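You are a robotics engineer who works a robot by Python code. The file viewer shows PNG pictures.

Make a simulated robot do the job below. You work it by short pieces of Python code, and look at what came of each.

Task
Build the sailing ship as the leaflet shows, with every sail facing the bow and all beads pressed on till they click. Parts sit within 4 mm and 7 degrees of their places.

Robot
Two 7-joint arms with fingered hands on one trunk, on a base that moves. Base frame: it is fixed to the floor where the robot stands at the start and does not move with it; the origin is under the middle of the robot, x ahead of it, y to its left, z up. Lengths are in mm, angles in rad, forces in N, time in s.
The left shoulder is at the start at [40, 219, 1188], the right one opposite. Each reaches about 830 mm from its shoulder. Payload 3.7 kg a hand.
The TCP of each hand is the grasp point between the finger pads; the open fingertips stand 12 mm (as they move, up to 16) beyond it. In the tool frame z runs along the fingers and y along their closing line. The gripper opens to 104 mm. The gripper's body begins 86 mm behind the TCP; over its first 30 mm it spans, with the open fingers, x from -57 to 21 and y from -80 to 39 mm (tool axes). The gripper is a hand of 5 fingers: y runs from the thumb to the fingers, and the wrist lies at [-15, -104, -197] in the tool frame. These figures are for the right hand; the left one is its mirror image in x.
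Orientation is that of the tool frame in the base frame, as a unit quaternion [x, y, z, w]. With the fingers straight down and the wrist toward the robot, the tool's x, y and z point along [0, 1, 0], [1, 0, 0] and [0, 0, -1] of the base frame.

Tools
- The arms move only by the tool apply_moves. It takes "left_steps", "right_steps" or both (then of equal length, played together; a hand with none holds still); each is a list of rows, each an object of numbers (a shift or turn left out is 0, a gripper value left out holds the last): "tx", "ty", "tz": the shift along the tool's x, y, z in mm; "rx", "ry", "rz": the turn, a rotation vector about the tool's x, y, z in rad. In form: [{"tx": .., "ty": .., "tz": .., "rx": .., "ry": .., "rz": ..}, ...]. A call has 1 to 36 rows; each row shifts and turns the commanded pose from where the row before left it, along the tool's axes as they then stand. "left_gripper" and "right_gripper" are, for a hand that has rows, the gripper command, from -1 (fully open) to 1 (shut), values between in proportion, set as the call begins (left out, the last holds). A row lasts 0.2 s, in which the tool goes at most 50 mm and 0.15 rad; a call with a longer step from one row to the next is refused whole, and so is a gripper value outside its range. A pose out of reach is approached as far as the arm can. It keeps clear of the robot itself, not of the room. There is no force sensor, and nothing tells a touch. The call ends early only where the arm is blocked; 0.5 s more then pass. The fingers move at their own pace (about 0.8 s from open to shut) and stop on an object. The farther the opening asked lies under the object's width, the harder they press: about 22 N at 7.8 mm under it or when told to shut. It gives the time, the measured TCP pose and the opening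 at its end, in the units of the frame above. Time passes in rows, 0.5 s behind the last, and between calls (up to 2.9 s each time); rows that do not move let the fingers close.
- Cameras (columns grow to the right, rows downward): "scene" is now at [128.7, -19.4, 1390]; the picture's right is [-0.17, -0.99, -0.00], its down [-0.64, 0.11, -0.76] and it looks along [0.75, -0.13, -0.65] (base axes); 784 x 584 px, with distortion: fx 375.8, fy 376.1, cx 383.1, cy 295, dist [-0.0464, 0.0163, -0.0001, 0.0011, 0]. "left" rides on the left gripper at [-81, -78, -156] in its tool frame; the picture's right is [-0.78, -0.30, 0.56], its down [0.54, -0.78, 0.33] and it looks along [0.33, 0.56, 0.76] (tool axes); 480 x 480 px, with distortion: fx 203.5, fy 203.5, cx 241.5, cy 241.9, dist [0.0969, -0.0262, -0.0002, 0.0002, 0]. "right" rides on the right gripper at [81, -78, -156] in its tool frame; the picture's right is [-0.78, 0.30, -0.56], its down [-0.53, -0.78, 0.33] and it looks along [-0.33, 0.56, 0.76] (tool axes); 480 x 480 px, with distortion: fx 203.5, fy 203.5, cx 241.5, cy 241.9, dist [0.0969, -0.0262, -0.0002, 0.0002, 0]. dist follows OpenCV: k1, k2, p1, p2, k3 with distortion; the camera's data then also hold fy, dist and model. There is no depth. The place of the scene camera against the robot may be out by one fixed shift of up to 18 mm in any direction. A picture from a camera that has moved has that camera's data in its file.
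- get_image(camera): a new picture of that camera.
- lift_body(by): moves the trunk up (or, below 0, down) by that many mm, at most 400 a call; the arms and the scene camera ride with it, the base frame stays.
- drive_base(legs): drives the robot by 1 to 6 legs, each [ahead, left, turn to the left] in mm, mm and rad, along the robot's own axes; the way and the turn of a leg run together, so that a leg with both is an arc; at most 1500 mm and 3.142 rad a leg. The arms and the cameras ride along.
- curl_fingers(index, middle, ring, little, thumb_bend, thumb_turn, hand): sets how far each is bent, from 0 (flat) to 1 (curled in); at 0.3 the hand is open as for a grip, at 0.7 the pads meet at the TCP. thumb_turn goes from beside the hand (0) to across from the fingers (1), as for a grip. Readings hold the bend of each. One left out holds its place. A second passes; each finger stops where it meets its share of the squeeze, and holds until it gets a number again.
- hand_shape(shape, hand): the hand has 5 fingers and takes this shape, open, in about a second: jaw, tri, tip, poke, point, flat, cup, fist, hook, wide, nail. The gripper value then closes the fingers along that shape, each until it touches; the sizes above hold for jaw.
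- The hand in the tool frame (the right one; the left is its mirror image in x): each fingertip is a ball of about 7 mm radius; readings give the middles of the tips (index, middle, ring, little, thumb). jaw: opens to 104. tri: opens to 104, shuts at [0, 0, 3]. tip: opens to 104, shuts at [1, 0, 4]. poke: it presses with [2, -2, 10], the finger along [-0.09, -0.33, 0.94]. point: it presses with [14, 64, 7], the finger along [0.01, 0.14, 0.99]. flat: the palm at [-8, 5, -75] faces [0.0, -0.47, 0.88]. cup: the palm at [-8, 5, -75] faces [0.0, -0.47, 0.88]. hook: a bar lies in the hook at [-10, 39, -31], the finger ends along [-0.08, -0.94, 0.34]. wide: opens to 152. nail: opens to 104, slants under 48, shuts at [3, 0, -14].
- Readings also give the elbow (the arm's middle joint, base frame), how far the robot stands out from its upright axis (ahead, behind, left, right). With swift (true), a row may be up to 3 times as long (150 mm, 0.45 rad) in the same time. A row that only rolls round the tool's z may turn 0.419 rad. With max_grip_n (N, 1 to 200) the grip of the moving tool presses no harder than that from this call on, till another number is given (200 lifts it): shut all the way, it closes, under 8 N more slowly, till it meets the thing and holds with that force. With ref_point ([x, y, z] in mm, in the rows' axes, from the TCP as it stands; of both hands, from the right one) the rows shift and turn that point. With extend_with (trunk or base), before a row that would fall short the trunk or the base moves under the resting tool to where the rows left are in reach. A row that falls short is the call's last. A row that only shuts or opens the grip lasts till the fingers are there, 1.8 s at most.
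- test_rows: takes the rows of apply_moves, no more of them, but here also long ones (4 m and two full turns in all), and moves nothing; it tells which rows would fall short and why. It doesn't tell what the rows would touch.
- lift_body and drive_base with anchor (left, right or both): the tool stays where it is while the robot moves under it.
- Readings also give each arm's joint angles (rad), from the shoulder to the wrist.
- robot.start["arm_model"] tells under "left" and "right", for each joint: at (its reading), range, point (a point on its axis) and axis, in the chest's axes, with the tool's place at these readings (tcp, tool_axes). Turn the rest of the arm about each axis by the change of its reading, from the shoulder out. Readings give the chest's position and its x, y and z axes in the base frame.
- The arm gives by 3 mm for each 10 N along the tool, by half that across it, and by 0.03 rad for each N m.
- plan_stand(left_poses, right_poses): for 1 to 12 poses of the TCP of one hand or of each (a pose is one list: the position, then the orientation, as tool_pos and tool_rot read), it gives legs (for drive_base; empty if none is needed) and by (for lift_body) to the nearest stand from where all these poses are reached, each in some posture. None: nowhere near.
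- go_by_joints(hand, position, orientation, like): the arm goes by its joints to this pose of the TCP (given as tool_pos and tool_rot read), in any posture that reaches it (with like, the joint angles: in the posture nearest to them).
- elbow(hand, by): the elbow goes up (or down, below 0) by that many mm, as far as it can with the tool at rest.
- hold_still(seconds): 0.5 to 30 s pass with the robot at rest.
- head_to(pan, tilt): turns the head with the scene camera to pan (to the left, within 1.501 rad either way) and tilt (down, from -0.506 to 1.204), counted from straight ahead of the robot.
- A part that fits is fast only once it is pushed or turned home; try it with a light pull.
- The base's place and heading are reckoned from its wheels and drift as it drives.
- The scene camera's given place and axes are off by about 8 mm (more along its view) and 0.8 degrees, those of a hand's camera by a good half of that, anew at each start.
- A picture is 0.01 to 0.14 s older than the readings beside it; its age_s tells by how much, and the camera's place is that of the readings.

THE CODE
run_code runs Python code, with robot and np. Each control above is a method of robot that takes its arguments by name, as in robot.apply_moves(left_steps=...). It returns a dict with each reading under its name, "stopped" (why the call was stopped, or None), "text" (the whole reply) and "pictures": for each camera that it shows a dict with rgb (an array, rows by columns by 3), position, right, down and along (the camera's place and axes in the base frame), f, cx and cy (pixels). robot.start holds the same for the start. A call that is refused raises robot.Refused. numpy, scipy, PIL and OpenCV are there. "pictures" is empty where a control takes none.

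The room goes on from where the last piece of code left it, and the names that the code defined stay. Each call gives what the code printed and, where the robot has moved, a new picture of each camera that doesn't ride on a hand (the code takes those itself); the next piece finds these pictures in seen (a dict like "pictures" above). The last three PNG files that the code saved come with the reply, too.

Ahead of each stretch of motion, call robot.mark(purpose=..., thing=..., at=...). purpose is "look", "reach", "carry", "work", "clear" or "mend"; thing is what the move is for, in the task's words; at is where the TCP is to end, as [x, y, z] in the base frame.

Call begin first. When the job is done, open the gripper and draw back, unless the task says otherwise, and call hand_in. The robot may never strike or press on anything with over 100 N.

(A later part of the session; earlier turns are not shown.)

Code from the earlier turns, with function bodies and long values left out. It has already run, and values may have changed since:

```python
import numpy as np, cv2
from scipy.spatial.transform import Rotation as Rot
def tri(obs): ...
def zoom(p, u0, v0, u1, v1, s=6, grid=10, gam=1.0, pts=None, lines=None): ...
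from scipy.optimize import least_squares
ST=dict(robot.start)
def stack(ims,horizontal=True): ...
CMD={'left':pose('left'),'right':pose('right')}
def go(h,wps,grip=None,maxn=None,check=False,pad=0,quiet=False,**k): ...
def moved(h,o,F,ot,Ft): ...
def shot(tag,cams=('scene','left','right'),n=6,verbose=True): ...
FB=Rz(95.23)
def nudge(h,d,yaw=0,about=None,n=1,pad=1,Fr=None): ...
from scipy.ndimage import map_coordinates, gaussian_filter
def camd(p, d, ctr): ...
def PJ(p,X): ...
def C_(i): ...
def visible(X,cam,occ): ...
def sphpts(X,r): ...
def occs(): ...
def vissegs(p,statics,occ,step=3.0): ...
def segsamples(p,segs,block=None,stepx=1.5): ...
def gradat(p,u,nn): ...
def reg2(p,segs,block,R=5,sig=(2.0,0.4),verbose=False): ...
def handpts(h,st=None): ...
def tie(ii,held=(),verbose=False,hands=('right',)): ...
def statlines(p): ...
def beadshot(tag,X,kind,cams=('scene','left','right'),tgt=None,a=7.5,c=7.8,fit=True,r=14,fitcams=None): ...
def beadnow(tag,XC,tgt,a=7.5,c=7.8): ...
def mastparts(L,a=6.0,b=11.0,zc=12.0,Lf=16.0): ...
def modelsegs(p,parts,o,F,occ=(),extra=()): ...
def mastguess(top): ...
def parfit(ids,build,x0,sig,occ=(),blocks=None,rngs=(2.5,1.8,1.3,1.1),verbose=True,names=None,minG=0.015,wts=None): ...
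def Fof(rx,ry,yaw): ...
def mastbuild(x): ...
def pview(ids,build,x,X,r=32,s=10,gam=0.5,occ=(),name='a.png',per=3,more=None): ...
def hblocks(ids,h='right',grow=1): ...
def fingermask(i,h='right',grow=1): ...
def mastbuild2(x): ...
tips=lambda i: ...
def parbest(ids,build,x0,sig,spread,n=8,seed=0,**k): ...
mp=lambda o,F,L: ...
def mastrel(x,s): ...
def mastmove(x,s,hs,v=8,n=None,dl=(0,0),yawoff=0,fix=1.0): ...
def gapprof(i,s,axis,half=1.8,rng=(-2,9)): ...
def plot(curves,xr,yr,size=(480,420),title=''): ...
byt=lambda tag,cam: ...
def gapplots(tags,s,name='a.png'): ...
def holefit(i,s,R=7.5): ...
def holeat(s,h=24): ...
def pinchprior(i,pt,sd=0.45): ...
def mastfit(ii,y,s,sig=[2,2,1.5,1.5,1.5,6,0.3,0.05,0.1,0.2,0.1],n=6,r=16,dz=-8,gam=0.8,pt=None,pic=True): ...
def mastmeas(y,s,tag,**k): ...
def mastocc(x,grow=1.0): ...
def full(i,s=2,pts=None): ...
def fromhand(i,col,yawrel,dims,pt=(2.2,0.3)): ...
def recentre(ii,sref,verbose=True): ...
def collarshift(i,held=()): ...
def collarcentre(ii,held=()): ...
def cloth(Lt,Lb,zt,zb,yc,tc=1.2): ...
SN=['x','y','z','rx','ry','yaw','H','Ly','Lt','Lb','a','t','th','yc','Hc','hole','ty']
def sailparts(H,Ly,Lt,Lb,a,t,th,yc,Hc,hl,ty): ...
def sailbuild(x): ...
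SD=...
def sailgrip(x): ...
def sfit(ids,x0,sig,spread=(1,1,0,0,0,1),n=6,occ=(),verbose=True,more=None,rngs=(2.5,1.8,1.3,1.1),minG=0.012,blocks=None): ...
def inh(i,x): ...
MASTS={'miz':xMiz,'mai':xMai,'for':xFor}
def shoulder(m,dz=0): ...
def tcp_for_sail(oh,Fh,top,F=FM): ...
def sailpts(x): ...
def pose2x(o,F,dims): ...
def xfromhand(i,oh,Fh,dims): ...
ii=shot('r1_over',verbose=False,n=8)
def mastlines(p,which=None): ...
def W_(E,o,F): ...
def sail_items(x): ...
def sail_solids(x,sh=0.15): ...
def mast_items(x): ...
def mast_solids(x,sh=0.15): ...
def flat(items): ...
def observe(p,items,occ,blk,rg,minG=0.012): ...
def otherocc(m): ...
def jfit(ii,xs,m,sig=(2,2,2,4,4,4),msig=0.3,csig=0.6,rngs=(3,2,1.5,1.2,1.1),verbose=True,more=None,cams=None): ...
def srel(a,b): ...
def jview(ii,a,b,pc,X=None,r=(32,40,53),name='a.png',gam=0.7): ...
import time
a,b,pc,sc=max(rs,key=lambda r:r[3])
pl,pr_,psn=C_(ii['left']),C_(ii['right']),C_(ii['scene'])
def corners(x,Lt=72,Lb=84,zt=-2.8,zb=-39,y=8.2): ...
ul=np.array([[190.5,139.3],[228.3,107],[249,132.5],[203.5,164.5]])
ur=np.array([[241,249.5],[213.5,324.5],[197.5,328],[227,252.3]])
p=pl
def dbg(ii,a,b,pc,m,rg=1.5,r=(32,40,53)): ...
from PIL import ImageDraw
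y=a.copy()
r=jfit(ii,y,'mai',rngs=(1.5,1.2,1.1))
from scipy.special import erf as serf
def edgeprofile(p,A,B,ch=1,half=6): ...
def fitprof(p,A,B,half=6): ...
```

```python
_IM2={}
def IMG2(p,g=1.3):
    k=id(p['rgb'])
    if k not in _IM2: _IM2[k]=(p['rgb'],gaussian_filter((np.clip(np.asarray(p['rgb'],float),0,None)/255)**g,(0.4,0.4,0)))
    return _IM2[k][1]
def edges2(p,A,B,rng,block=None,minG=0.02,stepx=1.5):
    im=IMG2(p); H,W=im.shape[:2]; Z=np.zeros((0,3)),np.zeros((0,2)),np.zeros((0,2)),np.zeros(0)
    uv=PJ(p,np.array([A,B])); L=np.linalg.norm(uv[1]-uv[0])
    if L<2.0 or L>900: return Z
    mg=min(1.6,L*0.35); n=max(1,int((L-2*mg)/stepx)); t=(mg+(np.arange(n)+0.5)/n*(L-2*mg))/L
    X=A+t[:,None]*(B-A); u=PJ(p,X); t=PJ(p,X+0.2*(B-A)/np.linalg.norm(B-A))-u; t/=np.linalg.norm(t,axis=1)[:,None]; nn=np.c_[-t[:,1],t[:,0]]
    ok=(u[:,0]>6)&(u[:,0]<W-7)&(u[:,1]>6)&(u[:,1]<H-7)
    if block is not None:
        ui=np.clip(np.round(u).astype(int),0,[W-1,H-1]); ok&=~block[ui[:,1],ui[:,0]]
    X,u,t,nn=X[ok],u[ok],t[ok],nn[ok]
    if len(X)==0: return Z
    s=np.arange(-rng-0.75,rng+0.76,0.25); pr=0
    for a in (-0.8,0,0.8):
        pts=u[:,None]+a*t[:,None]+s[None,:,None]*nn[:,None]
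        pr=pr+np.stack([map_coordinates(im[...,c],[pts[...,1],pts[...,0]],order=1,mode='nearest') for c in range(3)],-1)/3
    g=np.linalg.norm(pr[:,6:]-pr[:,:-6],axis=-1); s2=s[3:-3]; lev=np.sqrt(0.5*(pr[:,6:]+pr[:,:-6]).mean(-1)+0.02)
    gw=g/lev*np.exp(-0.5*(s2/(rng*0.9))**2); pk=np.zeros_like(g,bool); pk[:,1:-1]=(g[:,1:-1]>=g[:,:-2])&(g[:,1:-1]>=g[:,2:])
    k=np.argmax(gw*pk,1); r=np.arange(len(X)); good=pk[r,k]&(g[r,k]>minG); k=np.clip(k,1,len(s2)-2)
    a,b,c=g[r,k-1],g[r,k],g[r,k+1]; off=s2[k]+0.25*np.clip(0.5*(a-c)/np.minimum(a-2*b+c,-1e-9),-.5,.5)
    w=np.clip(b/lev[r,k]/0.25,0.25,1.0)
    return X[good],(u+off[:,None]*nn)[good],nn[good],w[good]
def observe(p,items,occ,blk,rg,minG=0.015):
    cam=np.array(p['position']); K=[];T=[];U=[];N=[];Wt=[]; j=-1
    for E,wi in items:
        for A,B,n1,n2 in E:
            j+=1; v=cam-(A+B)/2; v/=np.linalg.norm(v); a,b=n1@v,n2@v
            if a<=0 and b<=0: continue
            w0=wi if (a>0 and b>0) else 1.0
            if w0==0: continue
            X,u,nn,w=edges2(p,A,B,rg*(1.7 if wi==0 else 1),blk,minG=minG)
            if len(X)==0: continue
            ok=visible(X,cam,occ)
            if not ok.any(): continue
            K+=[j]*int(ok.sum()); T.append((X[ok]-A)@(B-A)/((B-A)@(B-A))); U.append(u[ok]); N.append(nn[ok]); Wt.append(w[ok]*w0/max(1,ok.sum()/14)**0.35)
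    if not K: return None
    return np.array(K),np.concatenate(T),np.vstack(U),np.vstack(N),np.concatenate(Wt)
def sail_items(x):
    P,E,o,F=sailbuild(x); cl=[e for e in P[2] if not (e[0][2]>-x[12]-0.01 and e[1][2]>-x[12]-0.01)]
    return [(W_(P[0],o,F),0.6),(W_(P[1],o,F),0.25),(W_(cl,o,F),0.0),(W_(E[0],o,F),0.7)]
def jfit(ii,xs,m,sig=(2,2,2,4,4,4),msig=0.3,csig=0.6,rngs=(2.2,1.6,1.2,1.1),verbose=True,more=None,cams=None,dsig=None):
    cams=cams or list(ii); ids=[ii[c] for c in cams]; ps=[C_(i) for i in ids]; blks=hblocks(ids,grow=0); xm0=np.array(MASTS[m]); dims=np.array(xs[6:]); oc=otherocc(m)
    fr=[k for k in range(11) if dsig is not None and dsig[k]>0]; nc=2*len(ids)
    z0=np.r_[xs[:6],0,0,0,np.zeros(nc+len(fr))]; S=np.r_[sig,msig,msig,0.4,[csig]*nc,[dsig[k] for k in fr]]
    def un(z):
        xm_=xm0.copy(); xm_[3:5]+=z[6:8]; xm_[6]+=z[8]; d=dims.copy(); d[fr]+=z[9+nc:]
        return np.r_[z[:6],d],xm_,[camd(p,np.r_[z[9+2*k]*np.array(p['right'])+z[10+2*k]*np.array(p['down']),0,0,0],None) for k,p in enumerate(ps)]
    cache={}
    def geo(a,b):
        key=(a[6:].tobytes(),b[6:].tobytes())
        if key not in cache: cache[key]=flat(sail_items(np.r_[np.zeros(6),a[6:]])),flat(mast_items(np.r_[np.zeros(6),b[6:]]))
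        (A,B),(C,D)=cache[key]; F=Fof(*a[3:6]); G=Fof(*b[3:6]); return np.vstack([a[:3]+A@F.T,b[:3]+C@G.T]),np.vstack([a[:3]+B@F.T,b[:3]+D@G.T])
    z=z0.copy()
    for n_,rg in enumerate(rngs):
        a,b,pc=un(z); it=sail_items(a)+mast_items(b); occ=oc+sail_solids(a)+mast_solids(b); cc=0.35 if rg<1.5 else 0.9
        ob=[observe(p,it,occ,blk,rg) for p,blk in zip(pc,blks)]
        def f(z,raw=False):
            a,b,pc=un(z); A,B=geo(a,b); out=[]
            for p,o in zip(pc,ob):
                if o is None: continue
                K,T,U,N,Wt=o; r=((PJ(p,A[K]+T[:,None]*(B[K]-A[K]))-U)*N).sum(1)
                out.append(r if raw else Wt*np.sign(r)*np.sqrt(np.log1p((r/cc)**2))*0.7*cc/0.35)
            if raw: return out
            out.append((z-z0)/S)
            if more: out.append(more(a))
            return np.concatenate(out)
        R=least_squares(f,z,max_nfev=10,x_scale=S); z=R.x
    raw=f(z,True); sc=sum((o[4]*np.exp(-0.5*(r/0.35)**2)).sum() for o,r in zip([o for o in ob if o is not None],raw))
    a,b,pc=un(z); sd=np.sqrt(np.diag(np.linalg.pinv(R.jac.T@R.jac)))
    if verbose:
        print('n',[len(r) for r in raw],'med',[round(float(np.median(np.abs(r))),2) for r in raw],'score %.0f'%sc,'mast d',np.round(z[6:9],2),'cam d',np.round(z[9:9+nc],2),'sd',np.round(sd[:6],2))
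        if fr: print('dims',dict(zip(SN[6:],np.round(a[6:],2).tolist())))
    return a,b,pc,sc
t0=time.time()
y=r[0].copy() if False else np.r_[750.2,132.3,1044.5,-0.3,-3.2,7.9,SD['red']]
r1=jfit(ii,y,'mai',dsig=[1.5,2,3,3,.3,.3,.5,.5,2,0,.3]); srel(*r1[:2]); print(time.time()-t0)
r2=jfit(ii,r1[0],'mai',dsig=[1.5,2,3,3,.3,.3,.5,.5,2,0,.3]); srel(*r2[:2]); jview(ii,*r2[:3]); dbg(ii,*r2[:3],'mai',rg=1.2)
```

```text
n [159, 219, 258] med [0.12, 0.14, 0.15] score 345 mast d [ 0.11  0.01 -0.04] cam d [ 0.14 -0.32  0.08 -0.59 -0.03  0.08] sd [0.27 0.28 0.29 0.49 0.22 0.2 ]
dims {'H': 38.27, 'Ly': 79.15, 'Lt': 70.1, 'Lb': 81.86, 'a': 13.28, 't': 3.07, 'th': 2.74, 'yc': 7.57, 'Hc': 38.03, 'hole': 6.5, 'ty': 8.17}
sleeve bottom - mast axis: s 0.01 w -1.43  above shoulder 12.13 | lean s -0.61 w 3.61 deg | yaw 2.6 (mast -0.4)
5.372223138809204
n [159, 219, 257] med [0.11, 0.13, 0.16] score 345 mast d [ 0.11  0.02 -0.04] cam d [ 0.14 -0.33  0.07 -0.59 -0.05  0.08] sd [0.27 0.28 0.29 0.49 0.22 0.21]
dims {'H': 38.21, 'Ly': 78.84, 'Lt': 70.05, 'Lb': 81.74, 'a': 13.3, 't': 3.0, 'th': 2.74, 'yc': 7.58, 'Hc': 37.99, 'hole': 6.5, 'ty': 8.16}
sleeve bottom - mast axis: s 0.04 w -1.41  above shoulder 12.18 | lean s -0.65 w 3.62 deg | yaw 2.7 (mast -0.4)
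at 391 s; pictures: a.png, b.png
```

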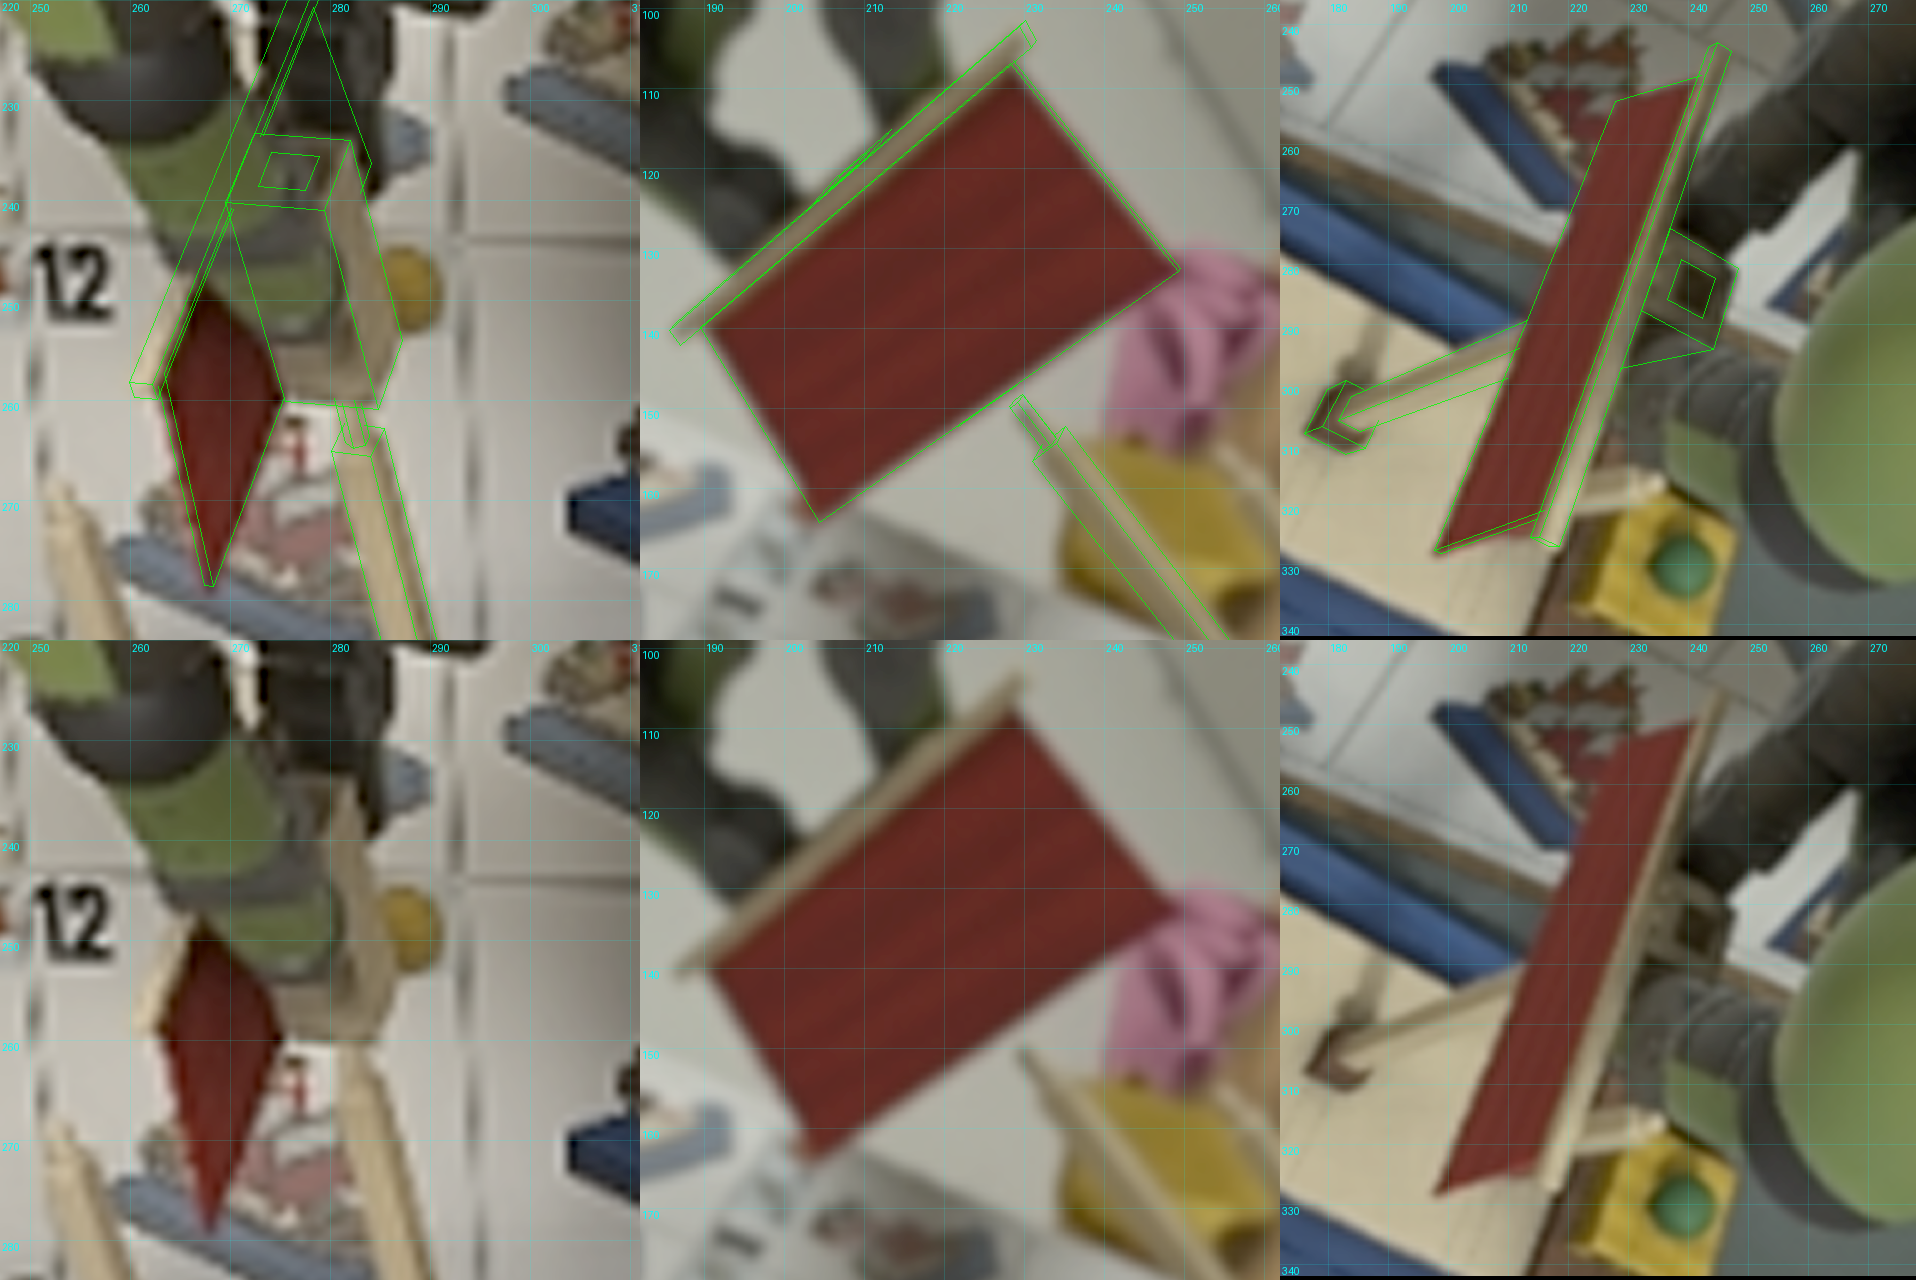

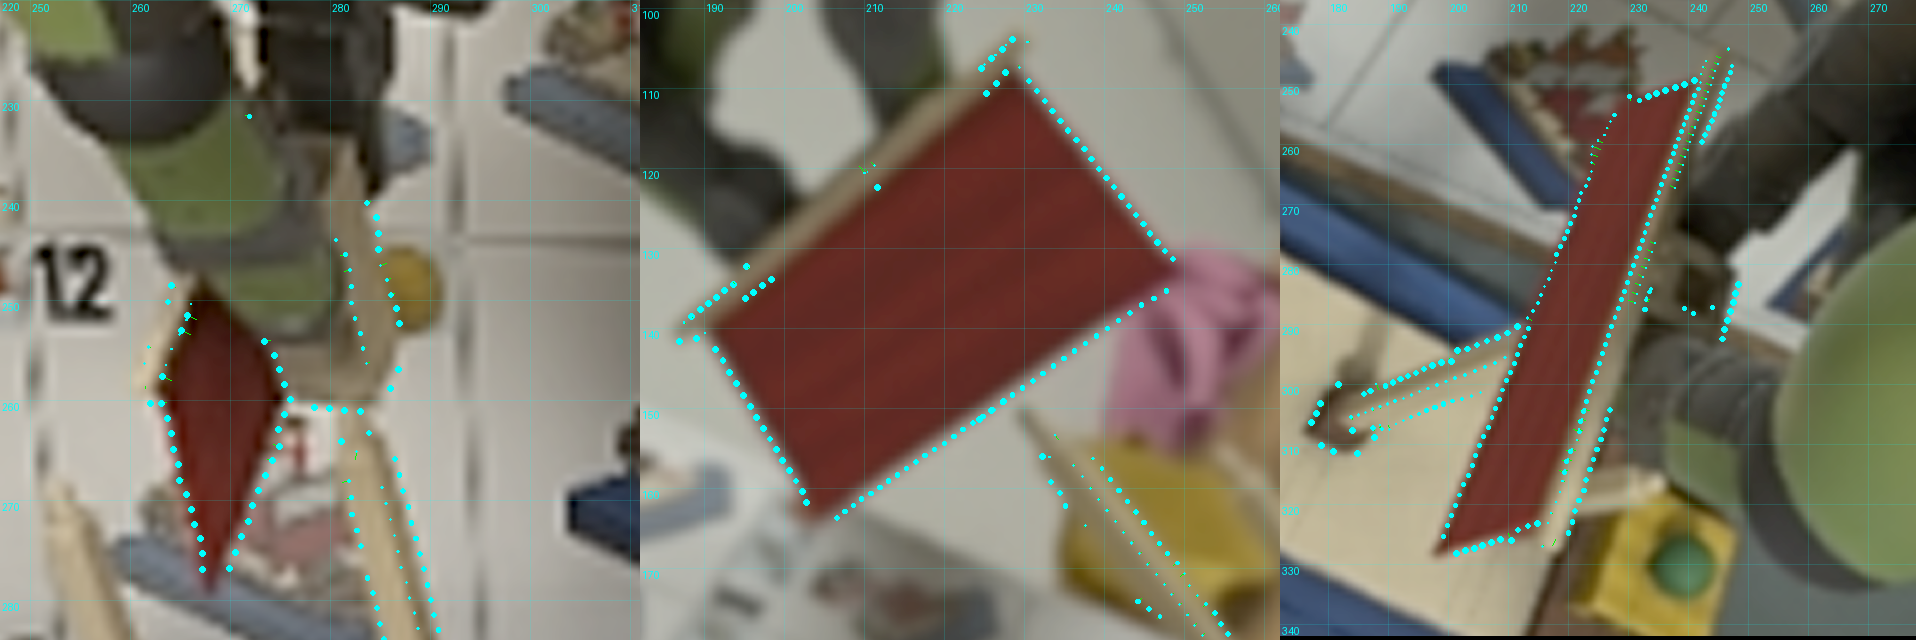

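```python
SD['red']=[38.1,79,70,82,13.25,3.05,2.75,7.6,38,6.6,8.15]
def sailtarget(a,b,h,dl=(0,0),yaw=None):
    Fm=Fof(*b[3:6]); yaw=5.23+0.5*(b[5]-5.23) if yaw is None else yaw; Ft=Fof(b[3],b[4],yaw)
    return b[:3]+Fm@[0,0,b[6]+h+a[6]]+FB@[dl[0],dl[1],0],Ft
def sailmove(a,b,hs,dl=(0,0),n=None,v=6,**k):
    F=Fof(*a[3:6]); wps=[]
    for h in hs:
        ot,Ft=sailtarget(a,b,h,dl); wps.append(moved('right',a[:3],F,ot,Ft))
    go('right',wps,v=v,blend=2,n=n,pad=1,v0=1,v1=0.7,**k); print(ST['right_fingertips'][0],ST['right_fingertips'][4]); return pose2x(ot,Ft,a[6:])
def smeas(tag,y,m,dsig=None,sig=(1.5,1.5,1.5,3,3,3),starts=((0,0),),view=True,r=(32,40,53),**k):
    ii=shot(tag,verbose=False,n=8); tie(ii,[sailpts(y)]); rs=[]
    for st in starts:
        z=y.copy(); z[3]+=st[0]; z[4]+=st[1]; rs.append(jfit(ii,z,m,sig=sig,dsig=dsig,verbose=False,**k))
    if len(rs)>1: print([round(q[3]) for q in rs])
    a=max(rs,key=lambda q:q[3])[0]; a,b,pc,sc=jfit(ii,a,m,sig=sig,dsig=dsig,rngs=(1.4,1.1),**k); srel(a,b); inh(ii['right'],a)
    if view: jview(ii,a,b,pc,r=r)
    return a,b,pc,ii
a=np.r_[r2[0][:6],SD['red']]; b=r2[1]; MASTS['mai']=b.copy()
y=sailmove(a,b,[11.5,2.5])
a,b,pc,ii=smeas('r1_pin',y,'mai',dsig=[.3,1,1,1,0,0,0,0,.3,0,0])
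```

```text
right t 391.6 at [ 752.1  130.9 1032.4] yaw 3.2 meas-cmd [-5.1  0.4 -2. ] deg [ 0.11 -0.33  0.22] w 6.7 q [ 1.78  0.27 -1.68  1.63  1.18 -1.68  1.85]
[0.6, 9.6, 4.9] [1.5, -13.6, 3.4]
n [147, 202, 239] med [0.11, 0.17, 0.17] score 333 mast d [ 0.08  0.03 -0.04] cam d [ 0.17 -0.46  0.09 -0.52 -0.01  0.35] sd [0.25 0.24 0.29 0.27 0.23 0.18]
dims {'H': 37.98, 'Ly': 78.8, 'Lt': 69.92, 'Lb': 81.73, 'a': 13.25, 't': 3.05, 'th': 2.75, 'yc': 7.6, 'Hc': 38.06, 'hole': 6.6, 'ty': 8.15}
sleeve bottom - mast axis: s -0.00 w 1.15  above shoulder 2.78 | lean s 0.05 w -4.34 deg | yaw -1.2 (mast -0.4)
in hand: top [ 4.12 -1.55 -3.59] pinch pt [ 2.12 -1.84  3.41] rot (tool axes) [ 2.37 -0.01 -0.12]
at 392 s; pictures: scene, a.png
```

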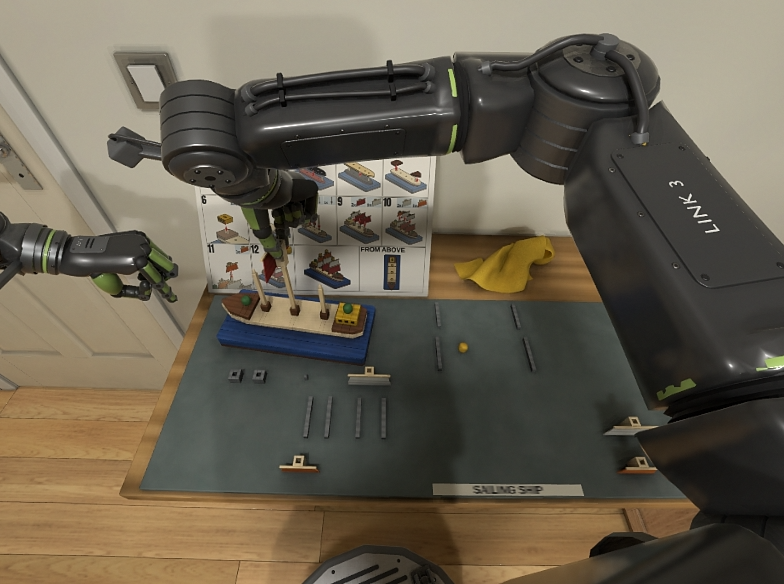

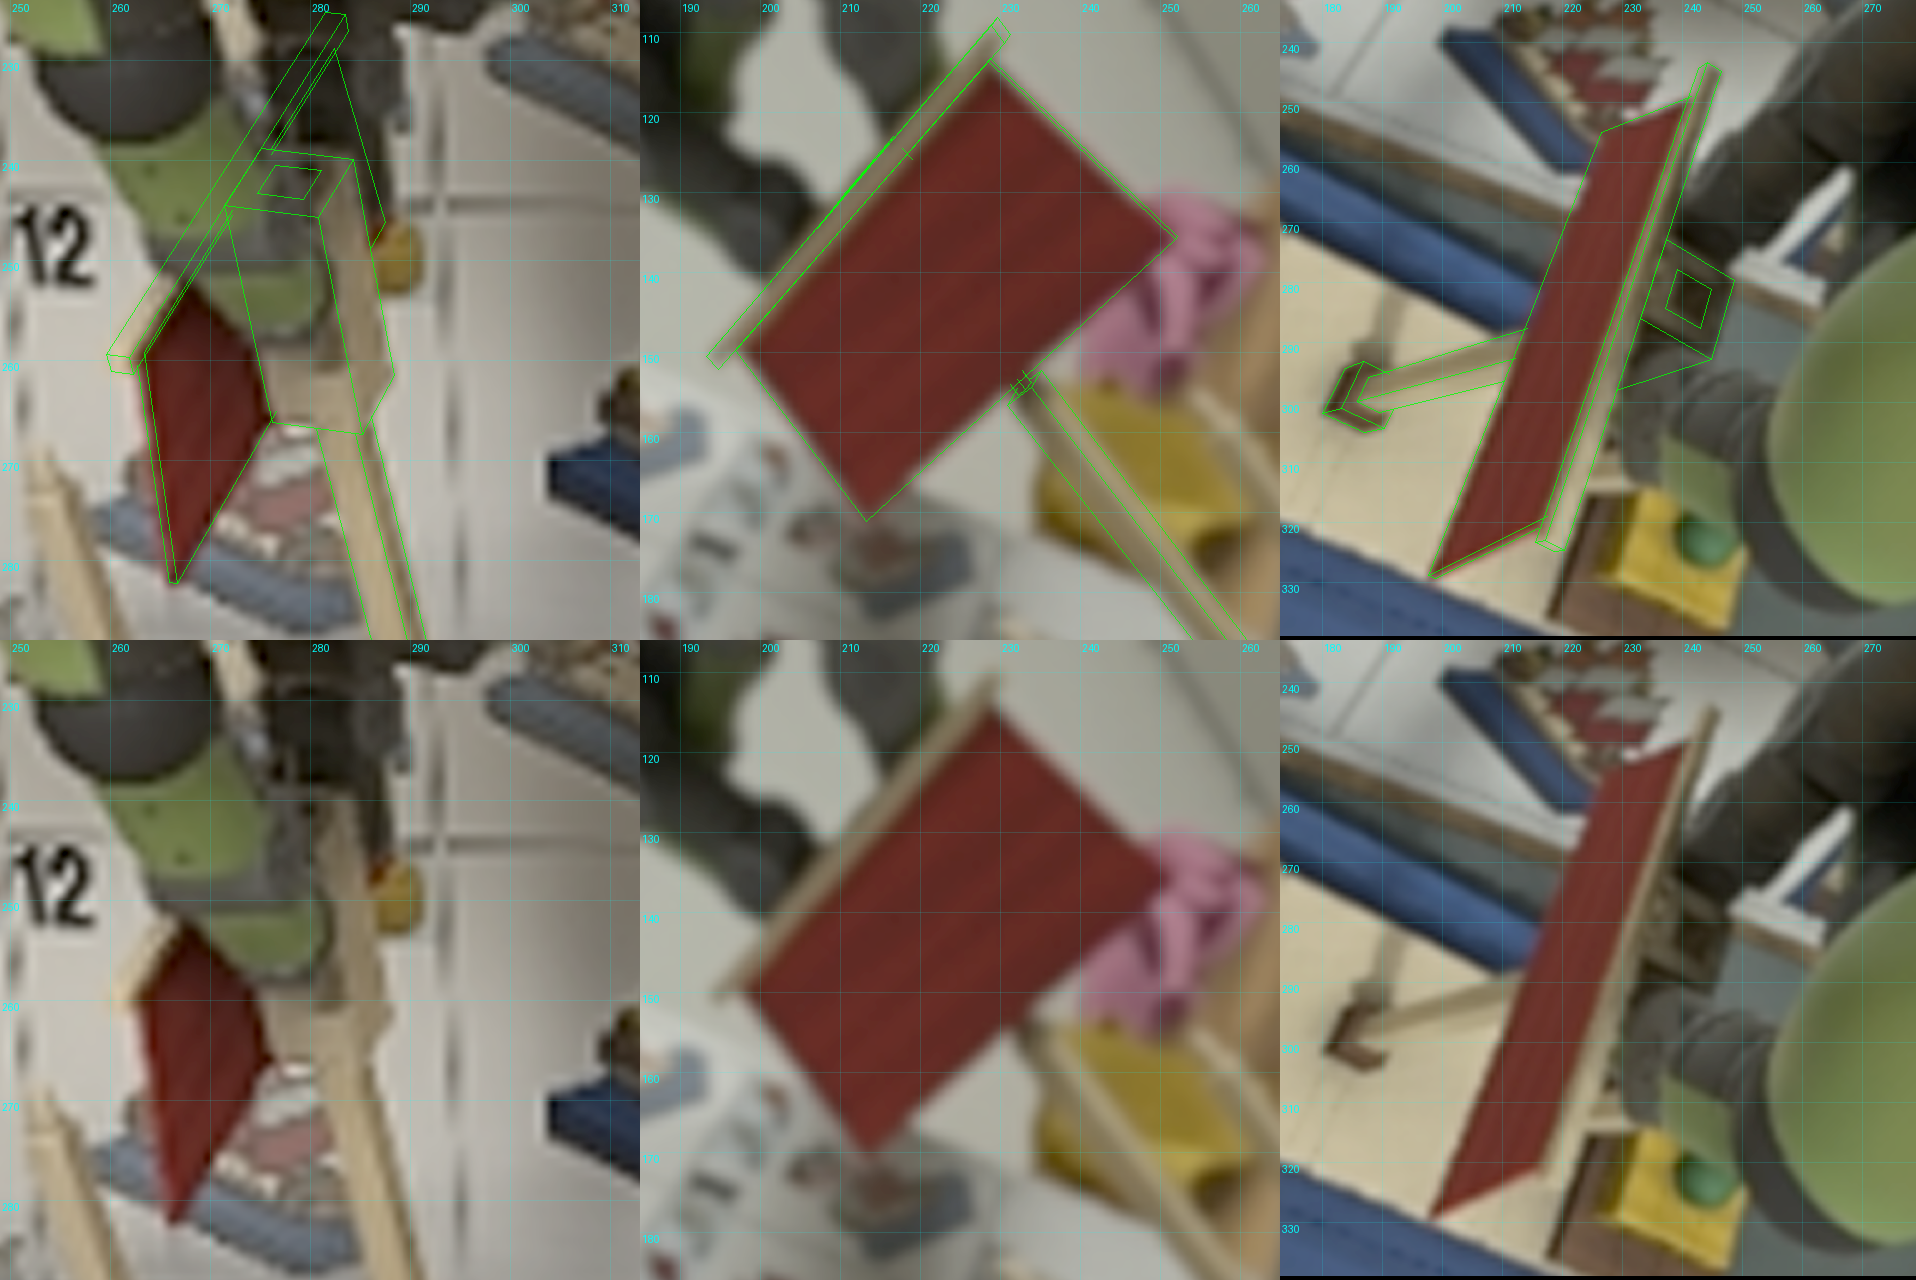

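```python
def sailmove2(a,b,h,dl=(0,0),fix=1.0,n=3):
    F=Fof(*a[3:6]); ot,Ft=sailtarget(a,b,h,dl); bot=ot-Ft[:,2]*a[6]
    Ft=Rot.from_rotvec(fix*Rot.from_matrix(Ft@F.T).as_rotvec()).as_matrix()@F; ot=bot+Ft[:,2]*a[6]
    go('right',[moved('right',a[:3],F,ot,Ft)],n=n,v0=1,v1=1,blend=1,pad=1); print(ST['right_fingertips'][0],ST['right_fingertips'][4]); return pose2x(ot,Ft,a[6:])
SD['red']=[38.0,78.8,70,81.8,13.25,3.05,2.75,7.6,38,6.6,8.15]; a[6:]=SD['red']
y=sailmove2(a,b,1.3,fix=0.5)
a,b,pc,ii=smeas('r1_pin2',y,'mai')
```

```text
right t 393.4 at [ 753.4  129.5 1031.4] yaw 3.6 meas-cmd [-3.5 -1.  -1.7] deg [-0.23 -0.28  0.19] w 6.7 q [ 1.78  0.27 -1.7   1.66  1.15 -1.69  1.87]
[0.6, 9.6, 4.9] [1.5, -13.6, 3.4]
n [152, 194, 246] med [0.12, 0.15, 0.16] score 331 mast d [ 0.06  0.03 -0.01] cam d [ 0.18 -0.44  0.07 -0.47  0.19  0.17] sd [0.23 0.23 0.27 0.25 0.22 0.16]
sleeve bottom - mast axis: s -1.33 w 0.53  above shoulder 1.02 | lean s 0.24 w -2.30 deg | yaw -0.8 (mast -0.4)
in hand: top [ 4.06 -1.33 -3.7 ] pinch pt [ 2.06 -1.63  3.3 ] rot (tool axes) [ 2.47 -0.02 -0.05]
at 393 s; pictures: scene, a.png
```

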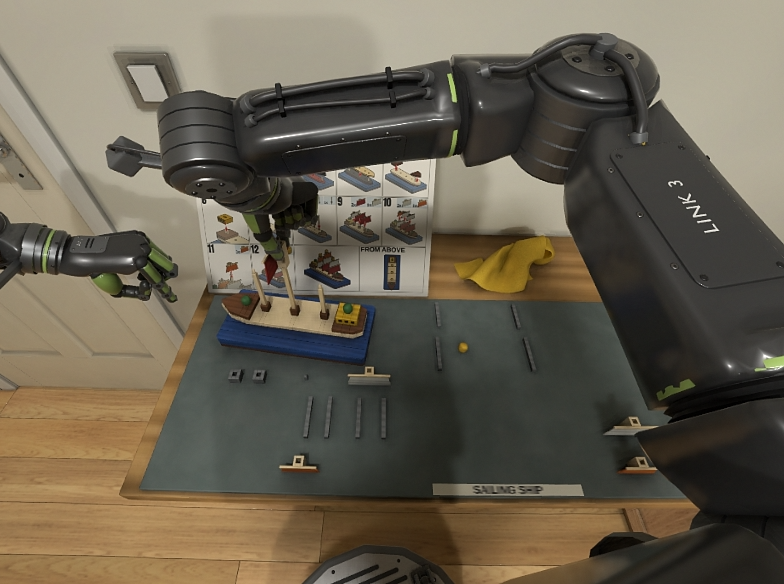

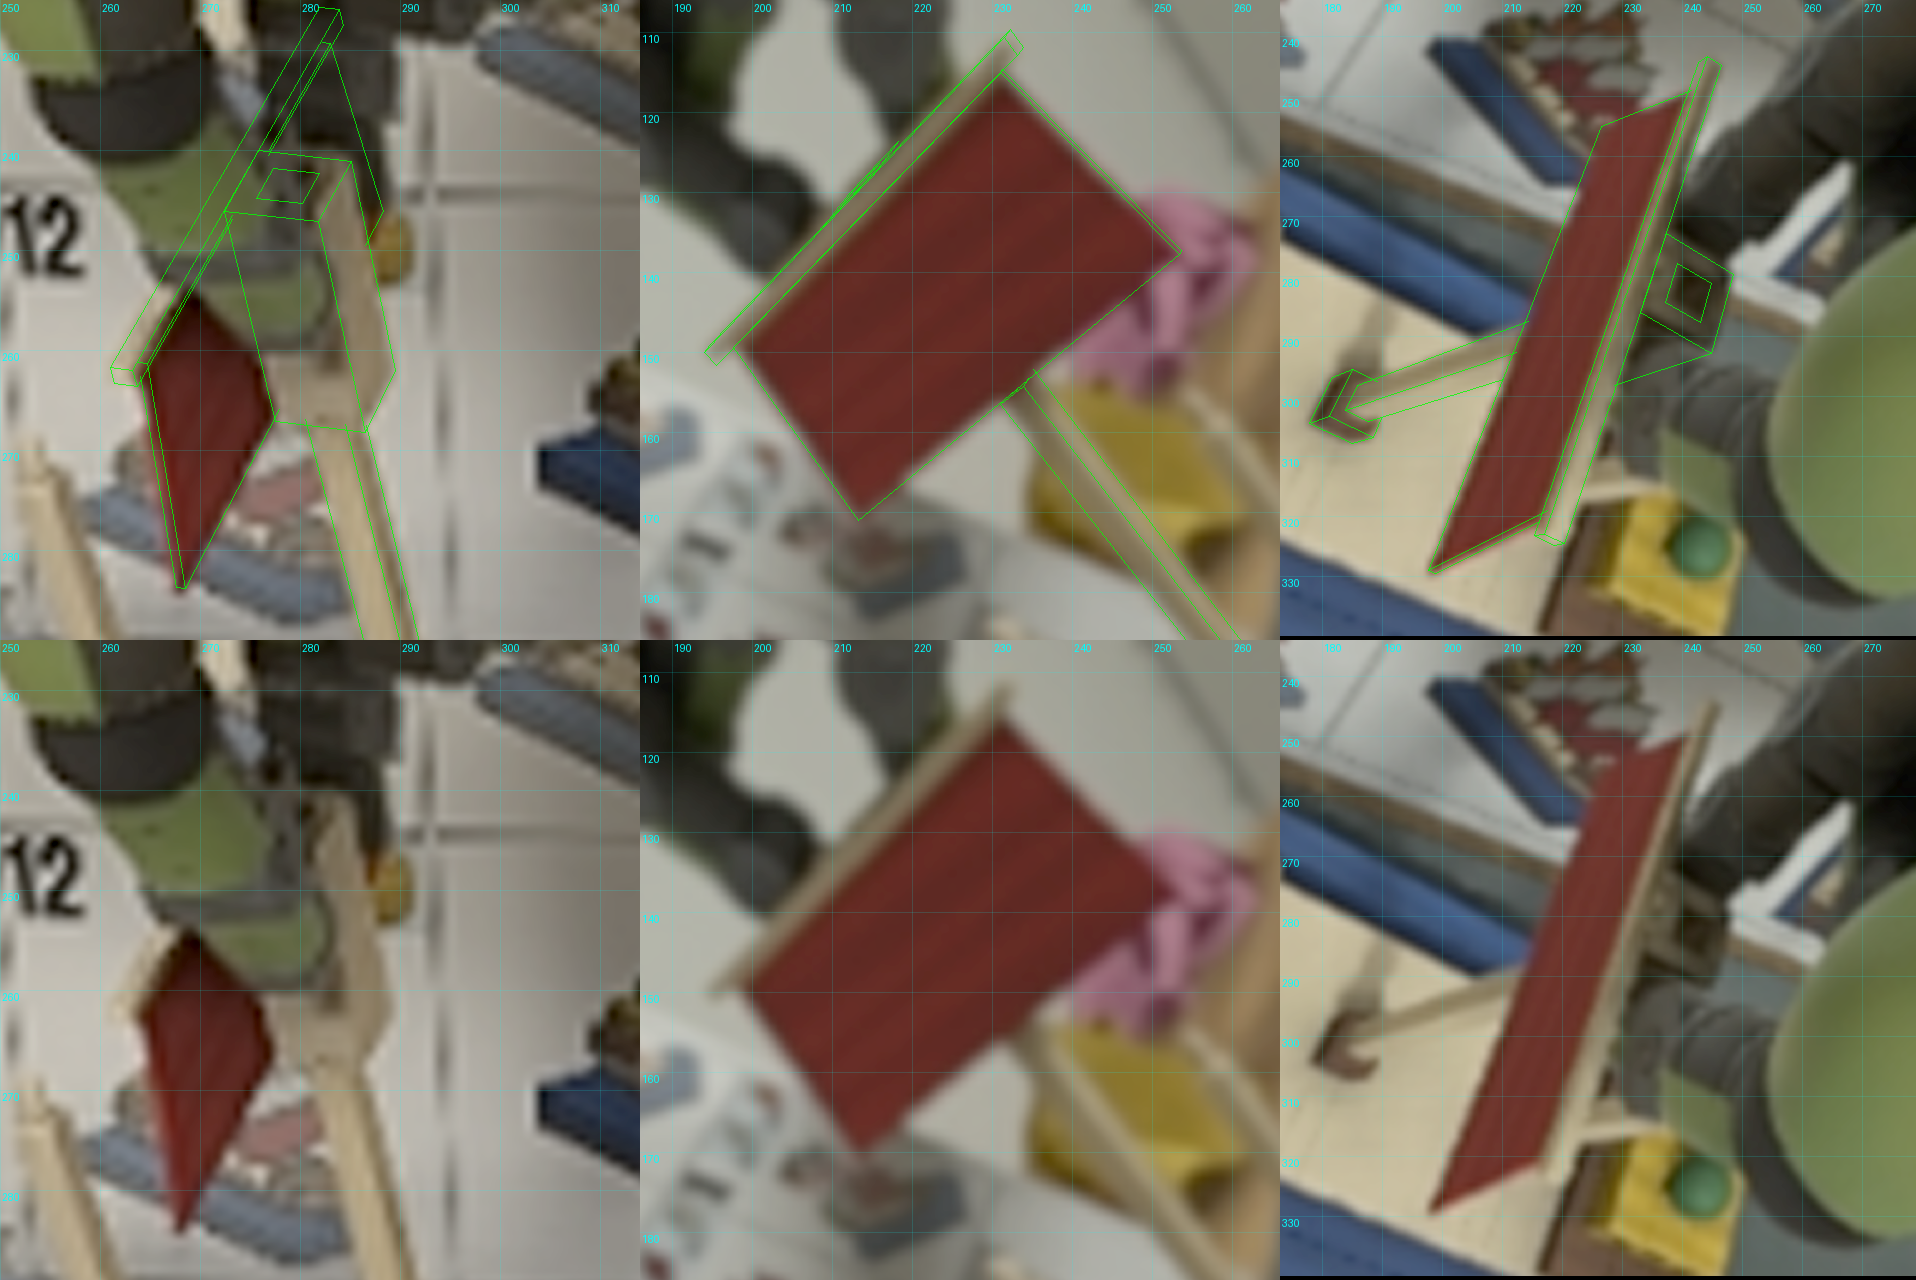

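```python
def snudge(a,d,n=2):
    nudge('right',d,n=n); print(ST['right_fingertips'][0],ST['right_fingertips'][4]); y=a.copy(); y[:3]+=FB@np.array(d,float); return y
y=snudge(a,[1.3,-0.5,0])
a,b,pc,ii=smeas('r1_pin3',y,'mai')
```

```text
right t 394.1 at [ 753.4  131.  1031.7] yaw 3.6 meas-cmd [-3.9 -0.9 -1.4] deg [-0.23 -0.28  0.19] w 6.7 q [ 1.78  0.26 -1.7   1.66  1.15 -1.69  1.87]
[0.6, 9.6, 4.9] [1.5, -13.6, 3.4]
n [150, 200, 247] med [0.13, 0.19, 0.17] score 324 mast d [ 0.09  0.04 -0.02] cam d [ 0.21 -0.39  0.06 -0.52  0.14  0.17] sd [0.23 0.23 0.27 0.25 0.22 0.16]
sleeve bottom - mast axis: s -0.22 w -0.48  above shoulder 1.22 | lean s 0.29 w -2.34 deg | yaw -0.8 (mast -0.4)
in hand: top [ 4.18 -1.34 -3.88] pinch pt [ 2.17 -1.64  3.11] rot (tool axes) [ 2.48 -0.1  -0.05]
at 394 s; pictures: scene, a.png
```

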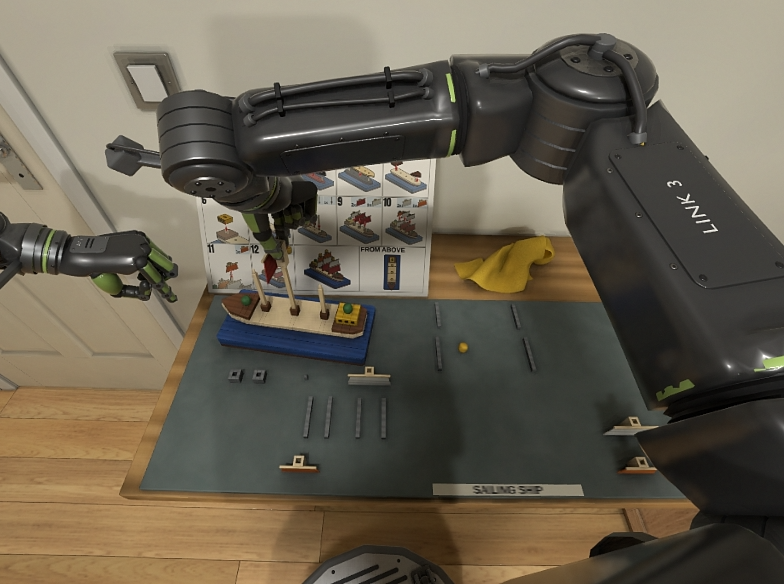

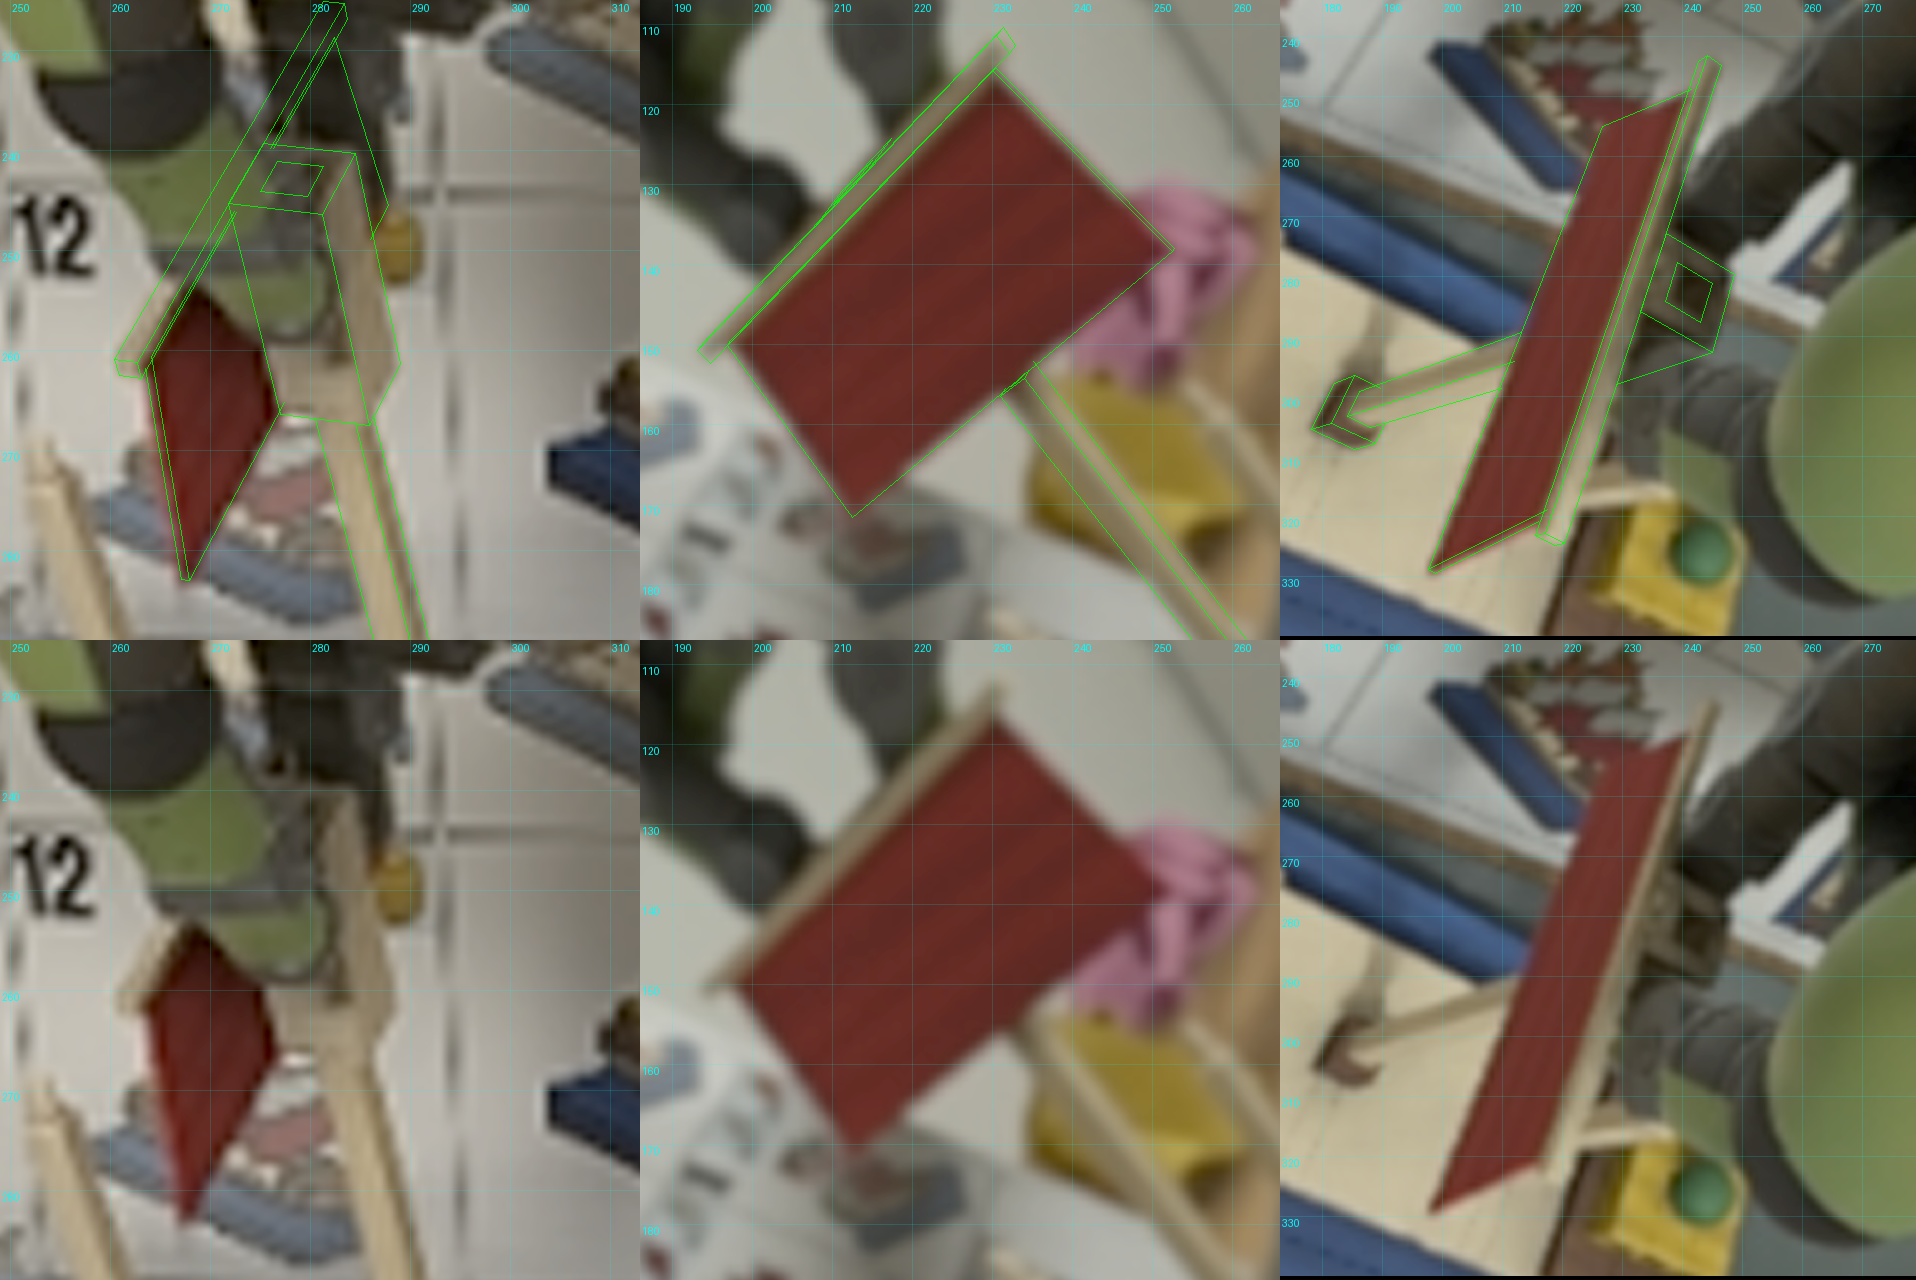

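```python
c,Q=CMD['right']
go('right',[(c+FB@[0.2,0.3,-0.3],Q),(c+FB@[0.2,0.45,-5.0],Q)],n=4,v0=1,v1=1,blend=0.5,pad=1); print(ST['right_fingertips'][0],ST['right_fingertips'][4])
y=a.copy(); y[:3]+=FB@[0.2,0.45,-5.0]
a,b,pc,ii=smeas('r1_in',y,'mai',msig=1.0,starts=((0,0),(0,-3),(3,0),(-3,0)))
```

```text
Traceback (most recent call last):
  File "code291", line 2, in <module>
    go('right',[(c+FB@[0.2,0.3,-0.3],Q),(c+FB@[0.2,0.45,-5.0],Q)],n=4,v0=1,v1=1,blend=0.5,pad=1); print(ST['right_fingertips'][0],ST['right_fingertips'][4])
    ~~^^^^^^^^^^^^^^^^^^^^^^^^^^^^^^^^^^^^^^^^^^^^^^^^^^^^^^^^^^^^^^^^^^^^^^^^^^^^^^^^^^^^^^^^^^
  File "code33", line 4, in go
    rows=mkrows(*CMD[h],wps,**k)+[{'tz':0.0}]*pad
         ~~~~~~^^^^^^^^^^^^^^^^^
TypeError: slice indices must be integers or None or have an __index__ method
at 394 s; pictures: none, as the robot has not moved
```

```python
go('right',[(c+FB@[0.2,0.3,-0.3],Q),(c+FB@[0.2,0.45,-5.0],Q)],n=4,v0=1,v1=1,blend=1,pad=1); print(ST['right_fingertips'][0],ST['right_fingertips'][4])
y=a.copy(); y[:3]+=FB@[0.2,0.45,-5.0]
a,b,pc,ii=smeas('r1_in',y,'mai',msig=1.0,starts=((0,0),(0,-3),(3,0),(-3,0)))
```

```text
right t 395.2 at [ 753.3  129.8 1025.8] yaw 3.6 meas-cmd [-3.6 -2.2 -2.3] deg [-0.23 -0.28  0.19] w 6.7 q [ 1.77  0.26 -1.7   1.66  1.14 -1.68  1.88]
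[0.6, 9.6, 4.9] [1.5, -13.6, 3.4]
[317, 316, 317, 316]
n [148, 197, 240] med [0.12, 0.18, 0.16] score 316 mast d [ 0.09  0.19 -0.  ] cam d [ 0.17 -0.4   0.11 -0.51  0.12  0.24] sd [0.25 0.26 0.28 0.25 0.24 0.17]
sleeve bottom - mast axis: s -0.37 w 0.20  above shoulder -4.43 | lean s 0.26 w -2.17 deg | yaw -0.8 (mast -0.4)
in hand: top [ 4.19 -1.41 -3.86] pinch pt [ 2.18 -1.71  3.13] rot (tool axes) [ 2.49 -0.05 -0.09]
at 395 s; pictures: scene, a.png
```

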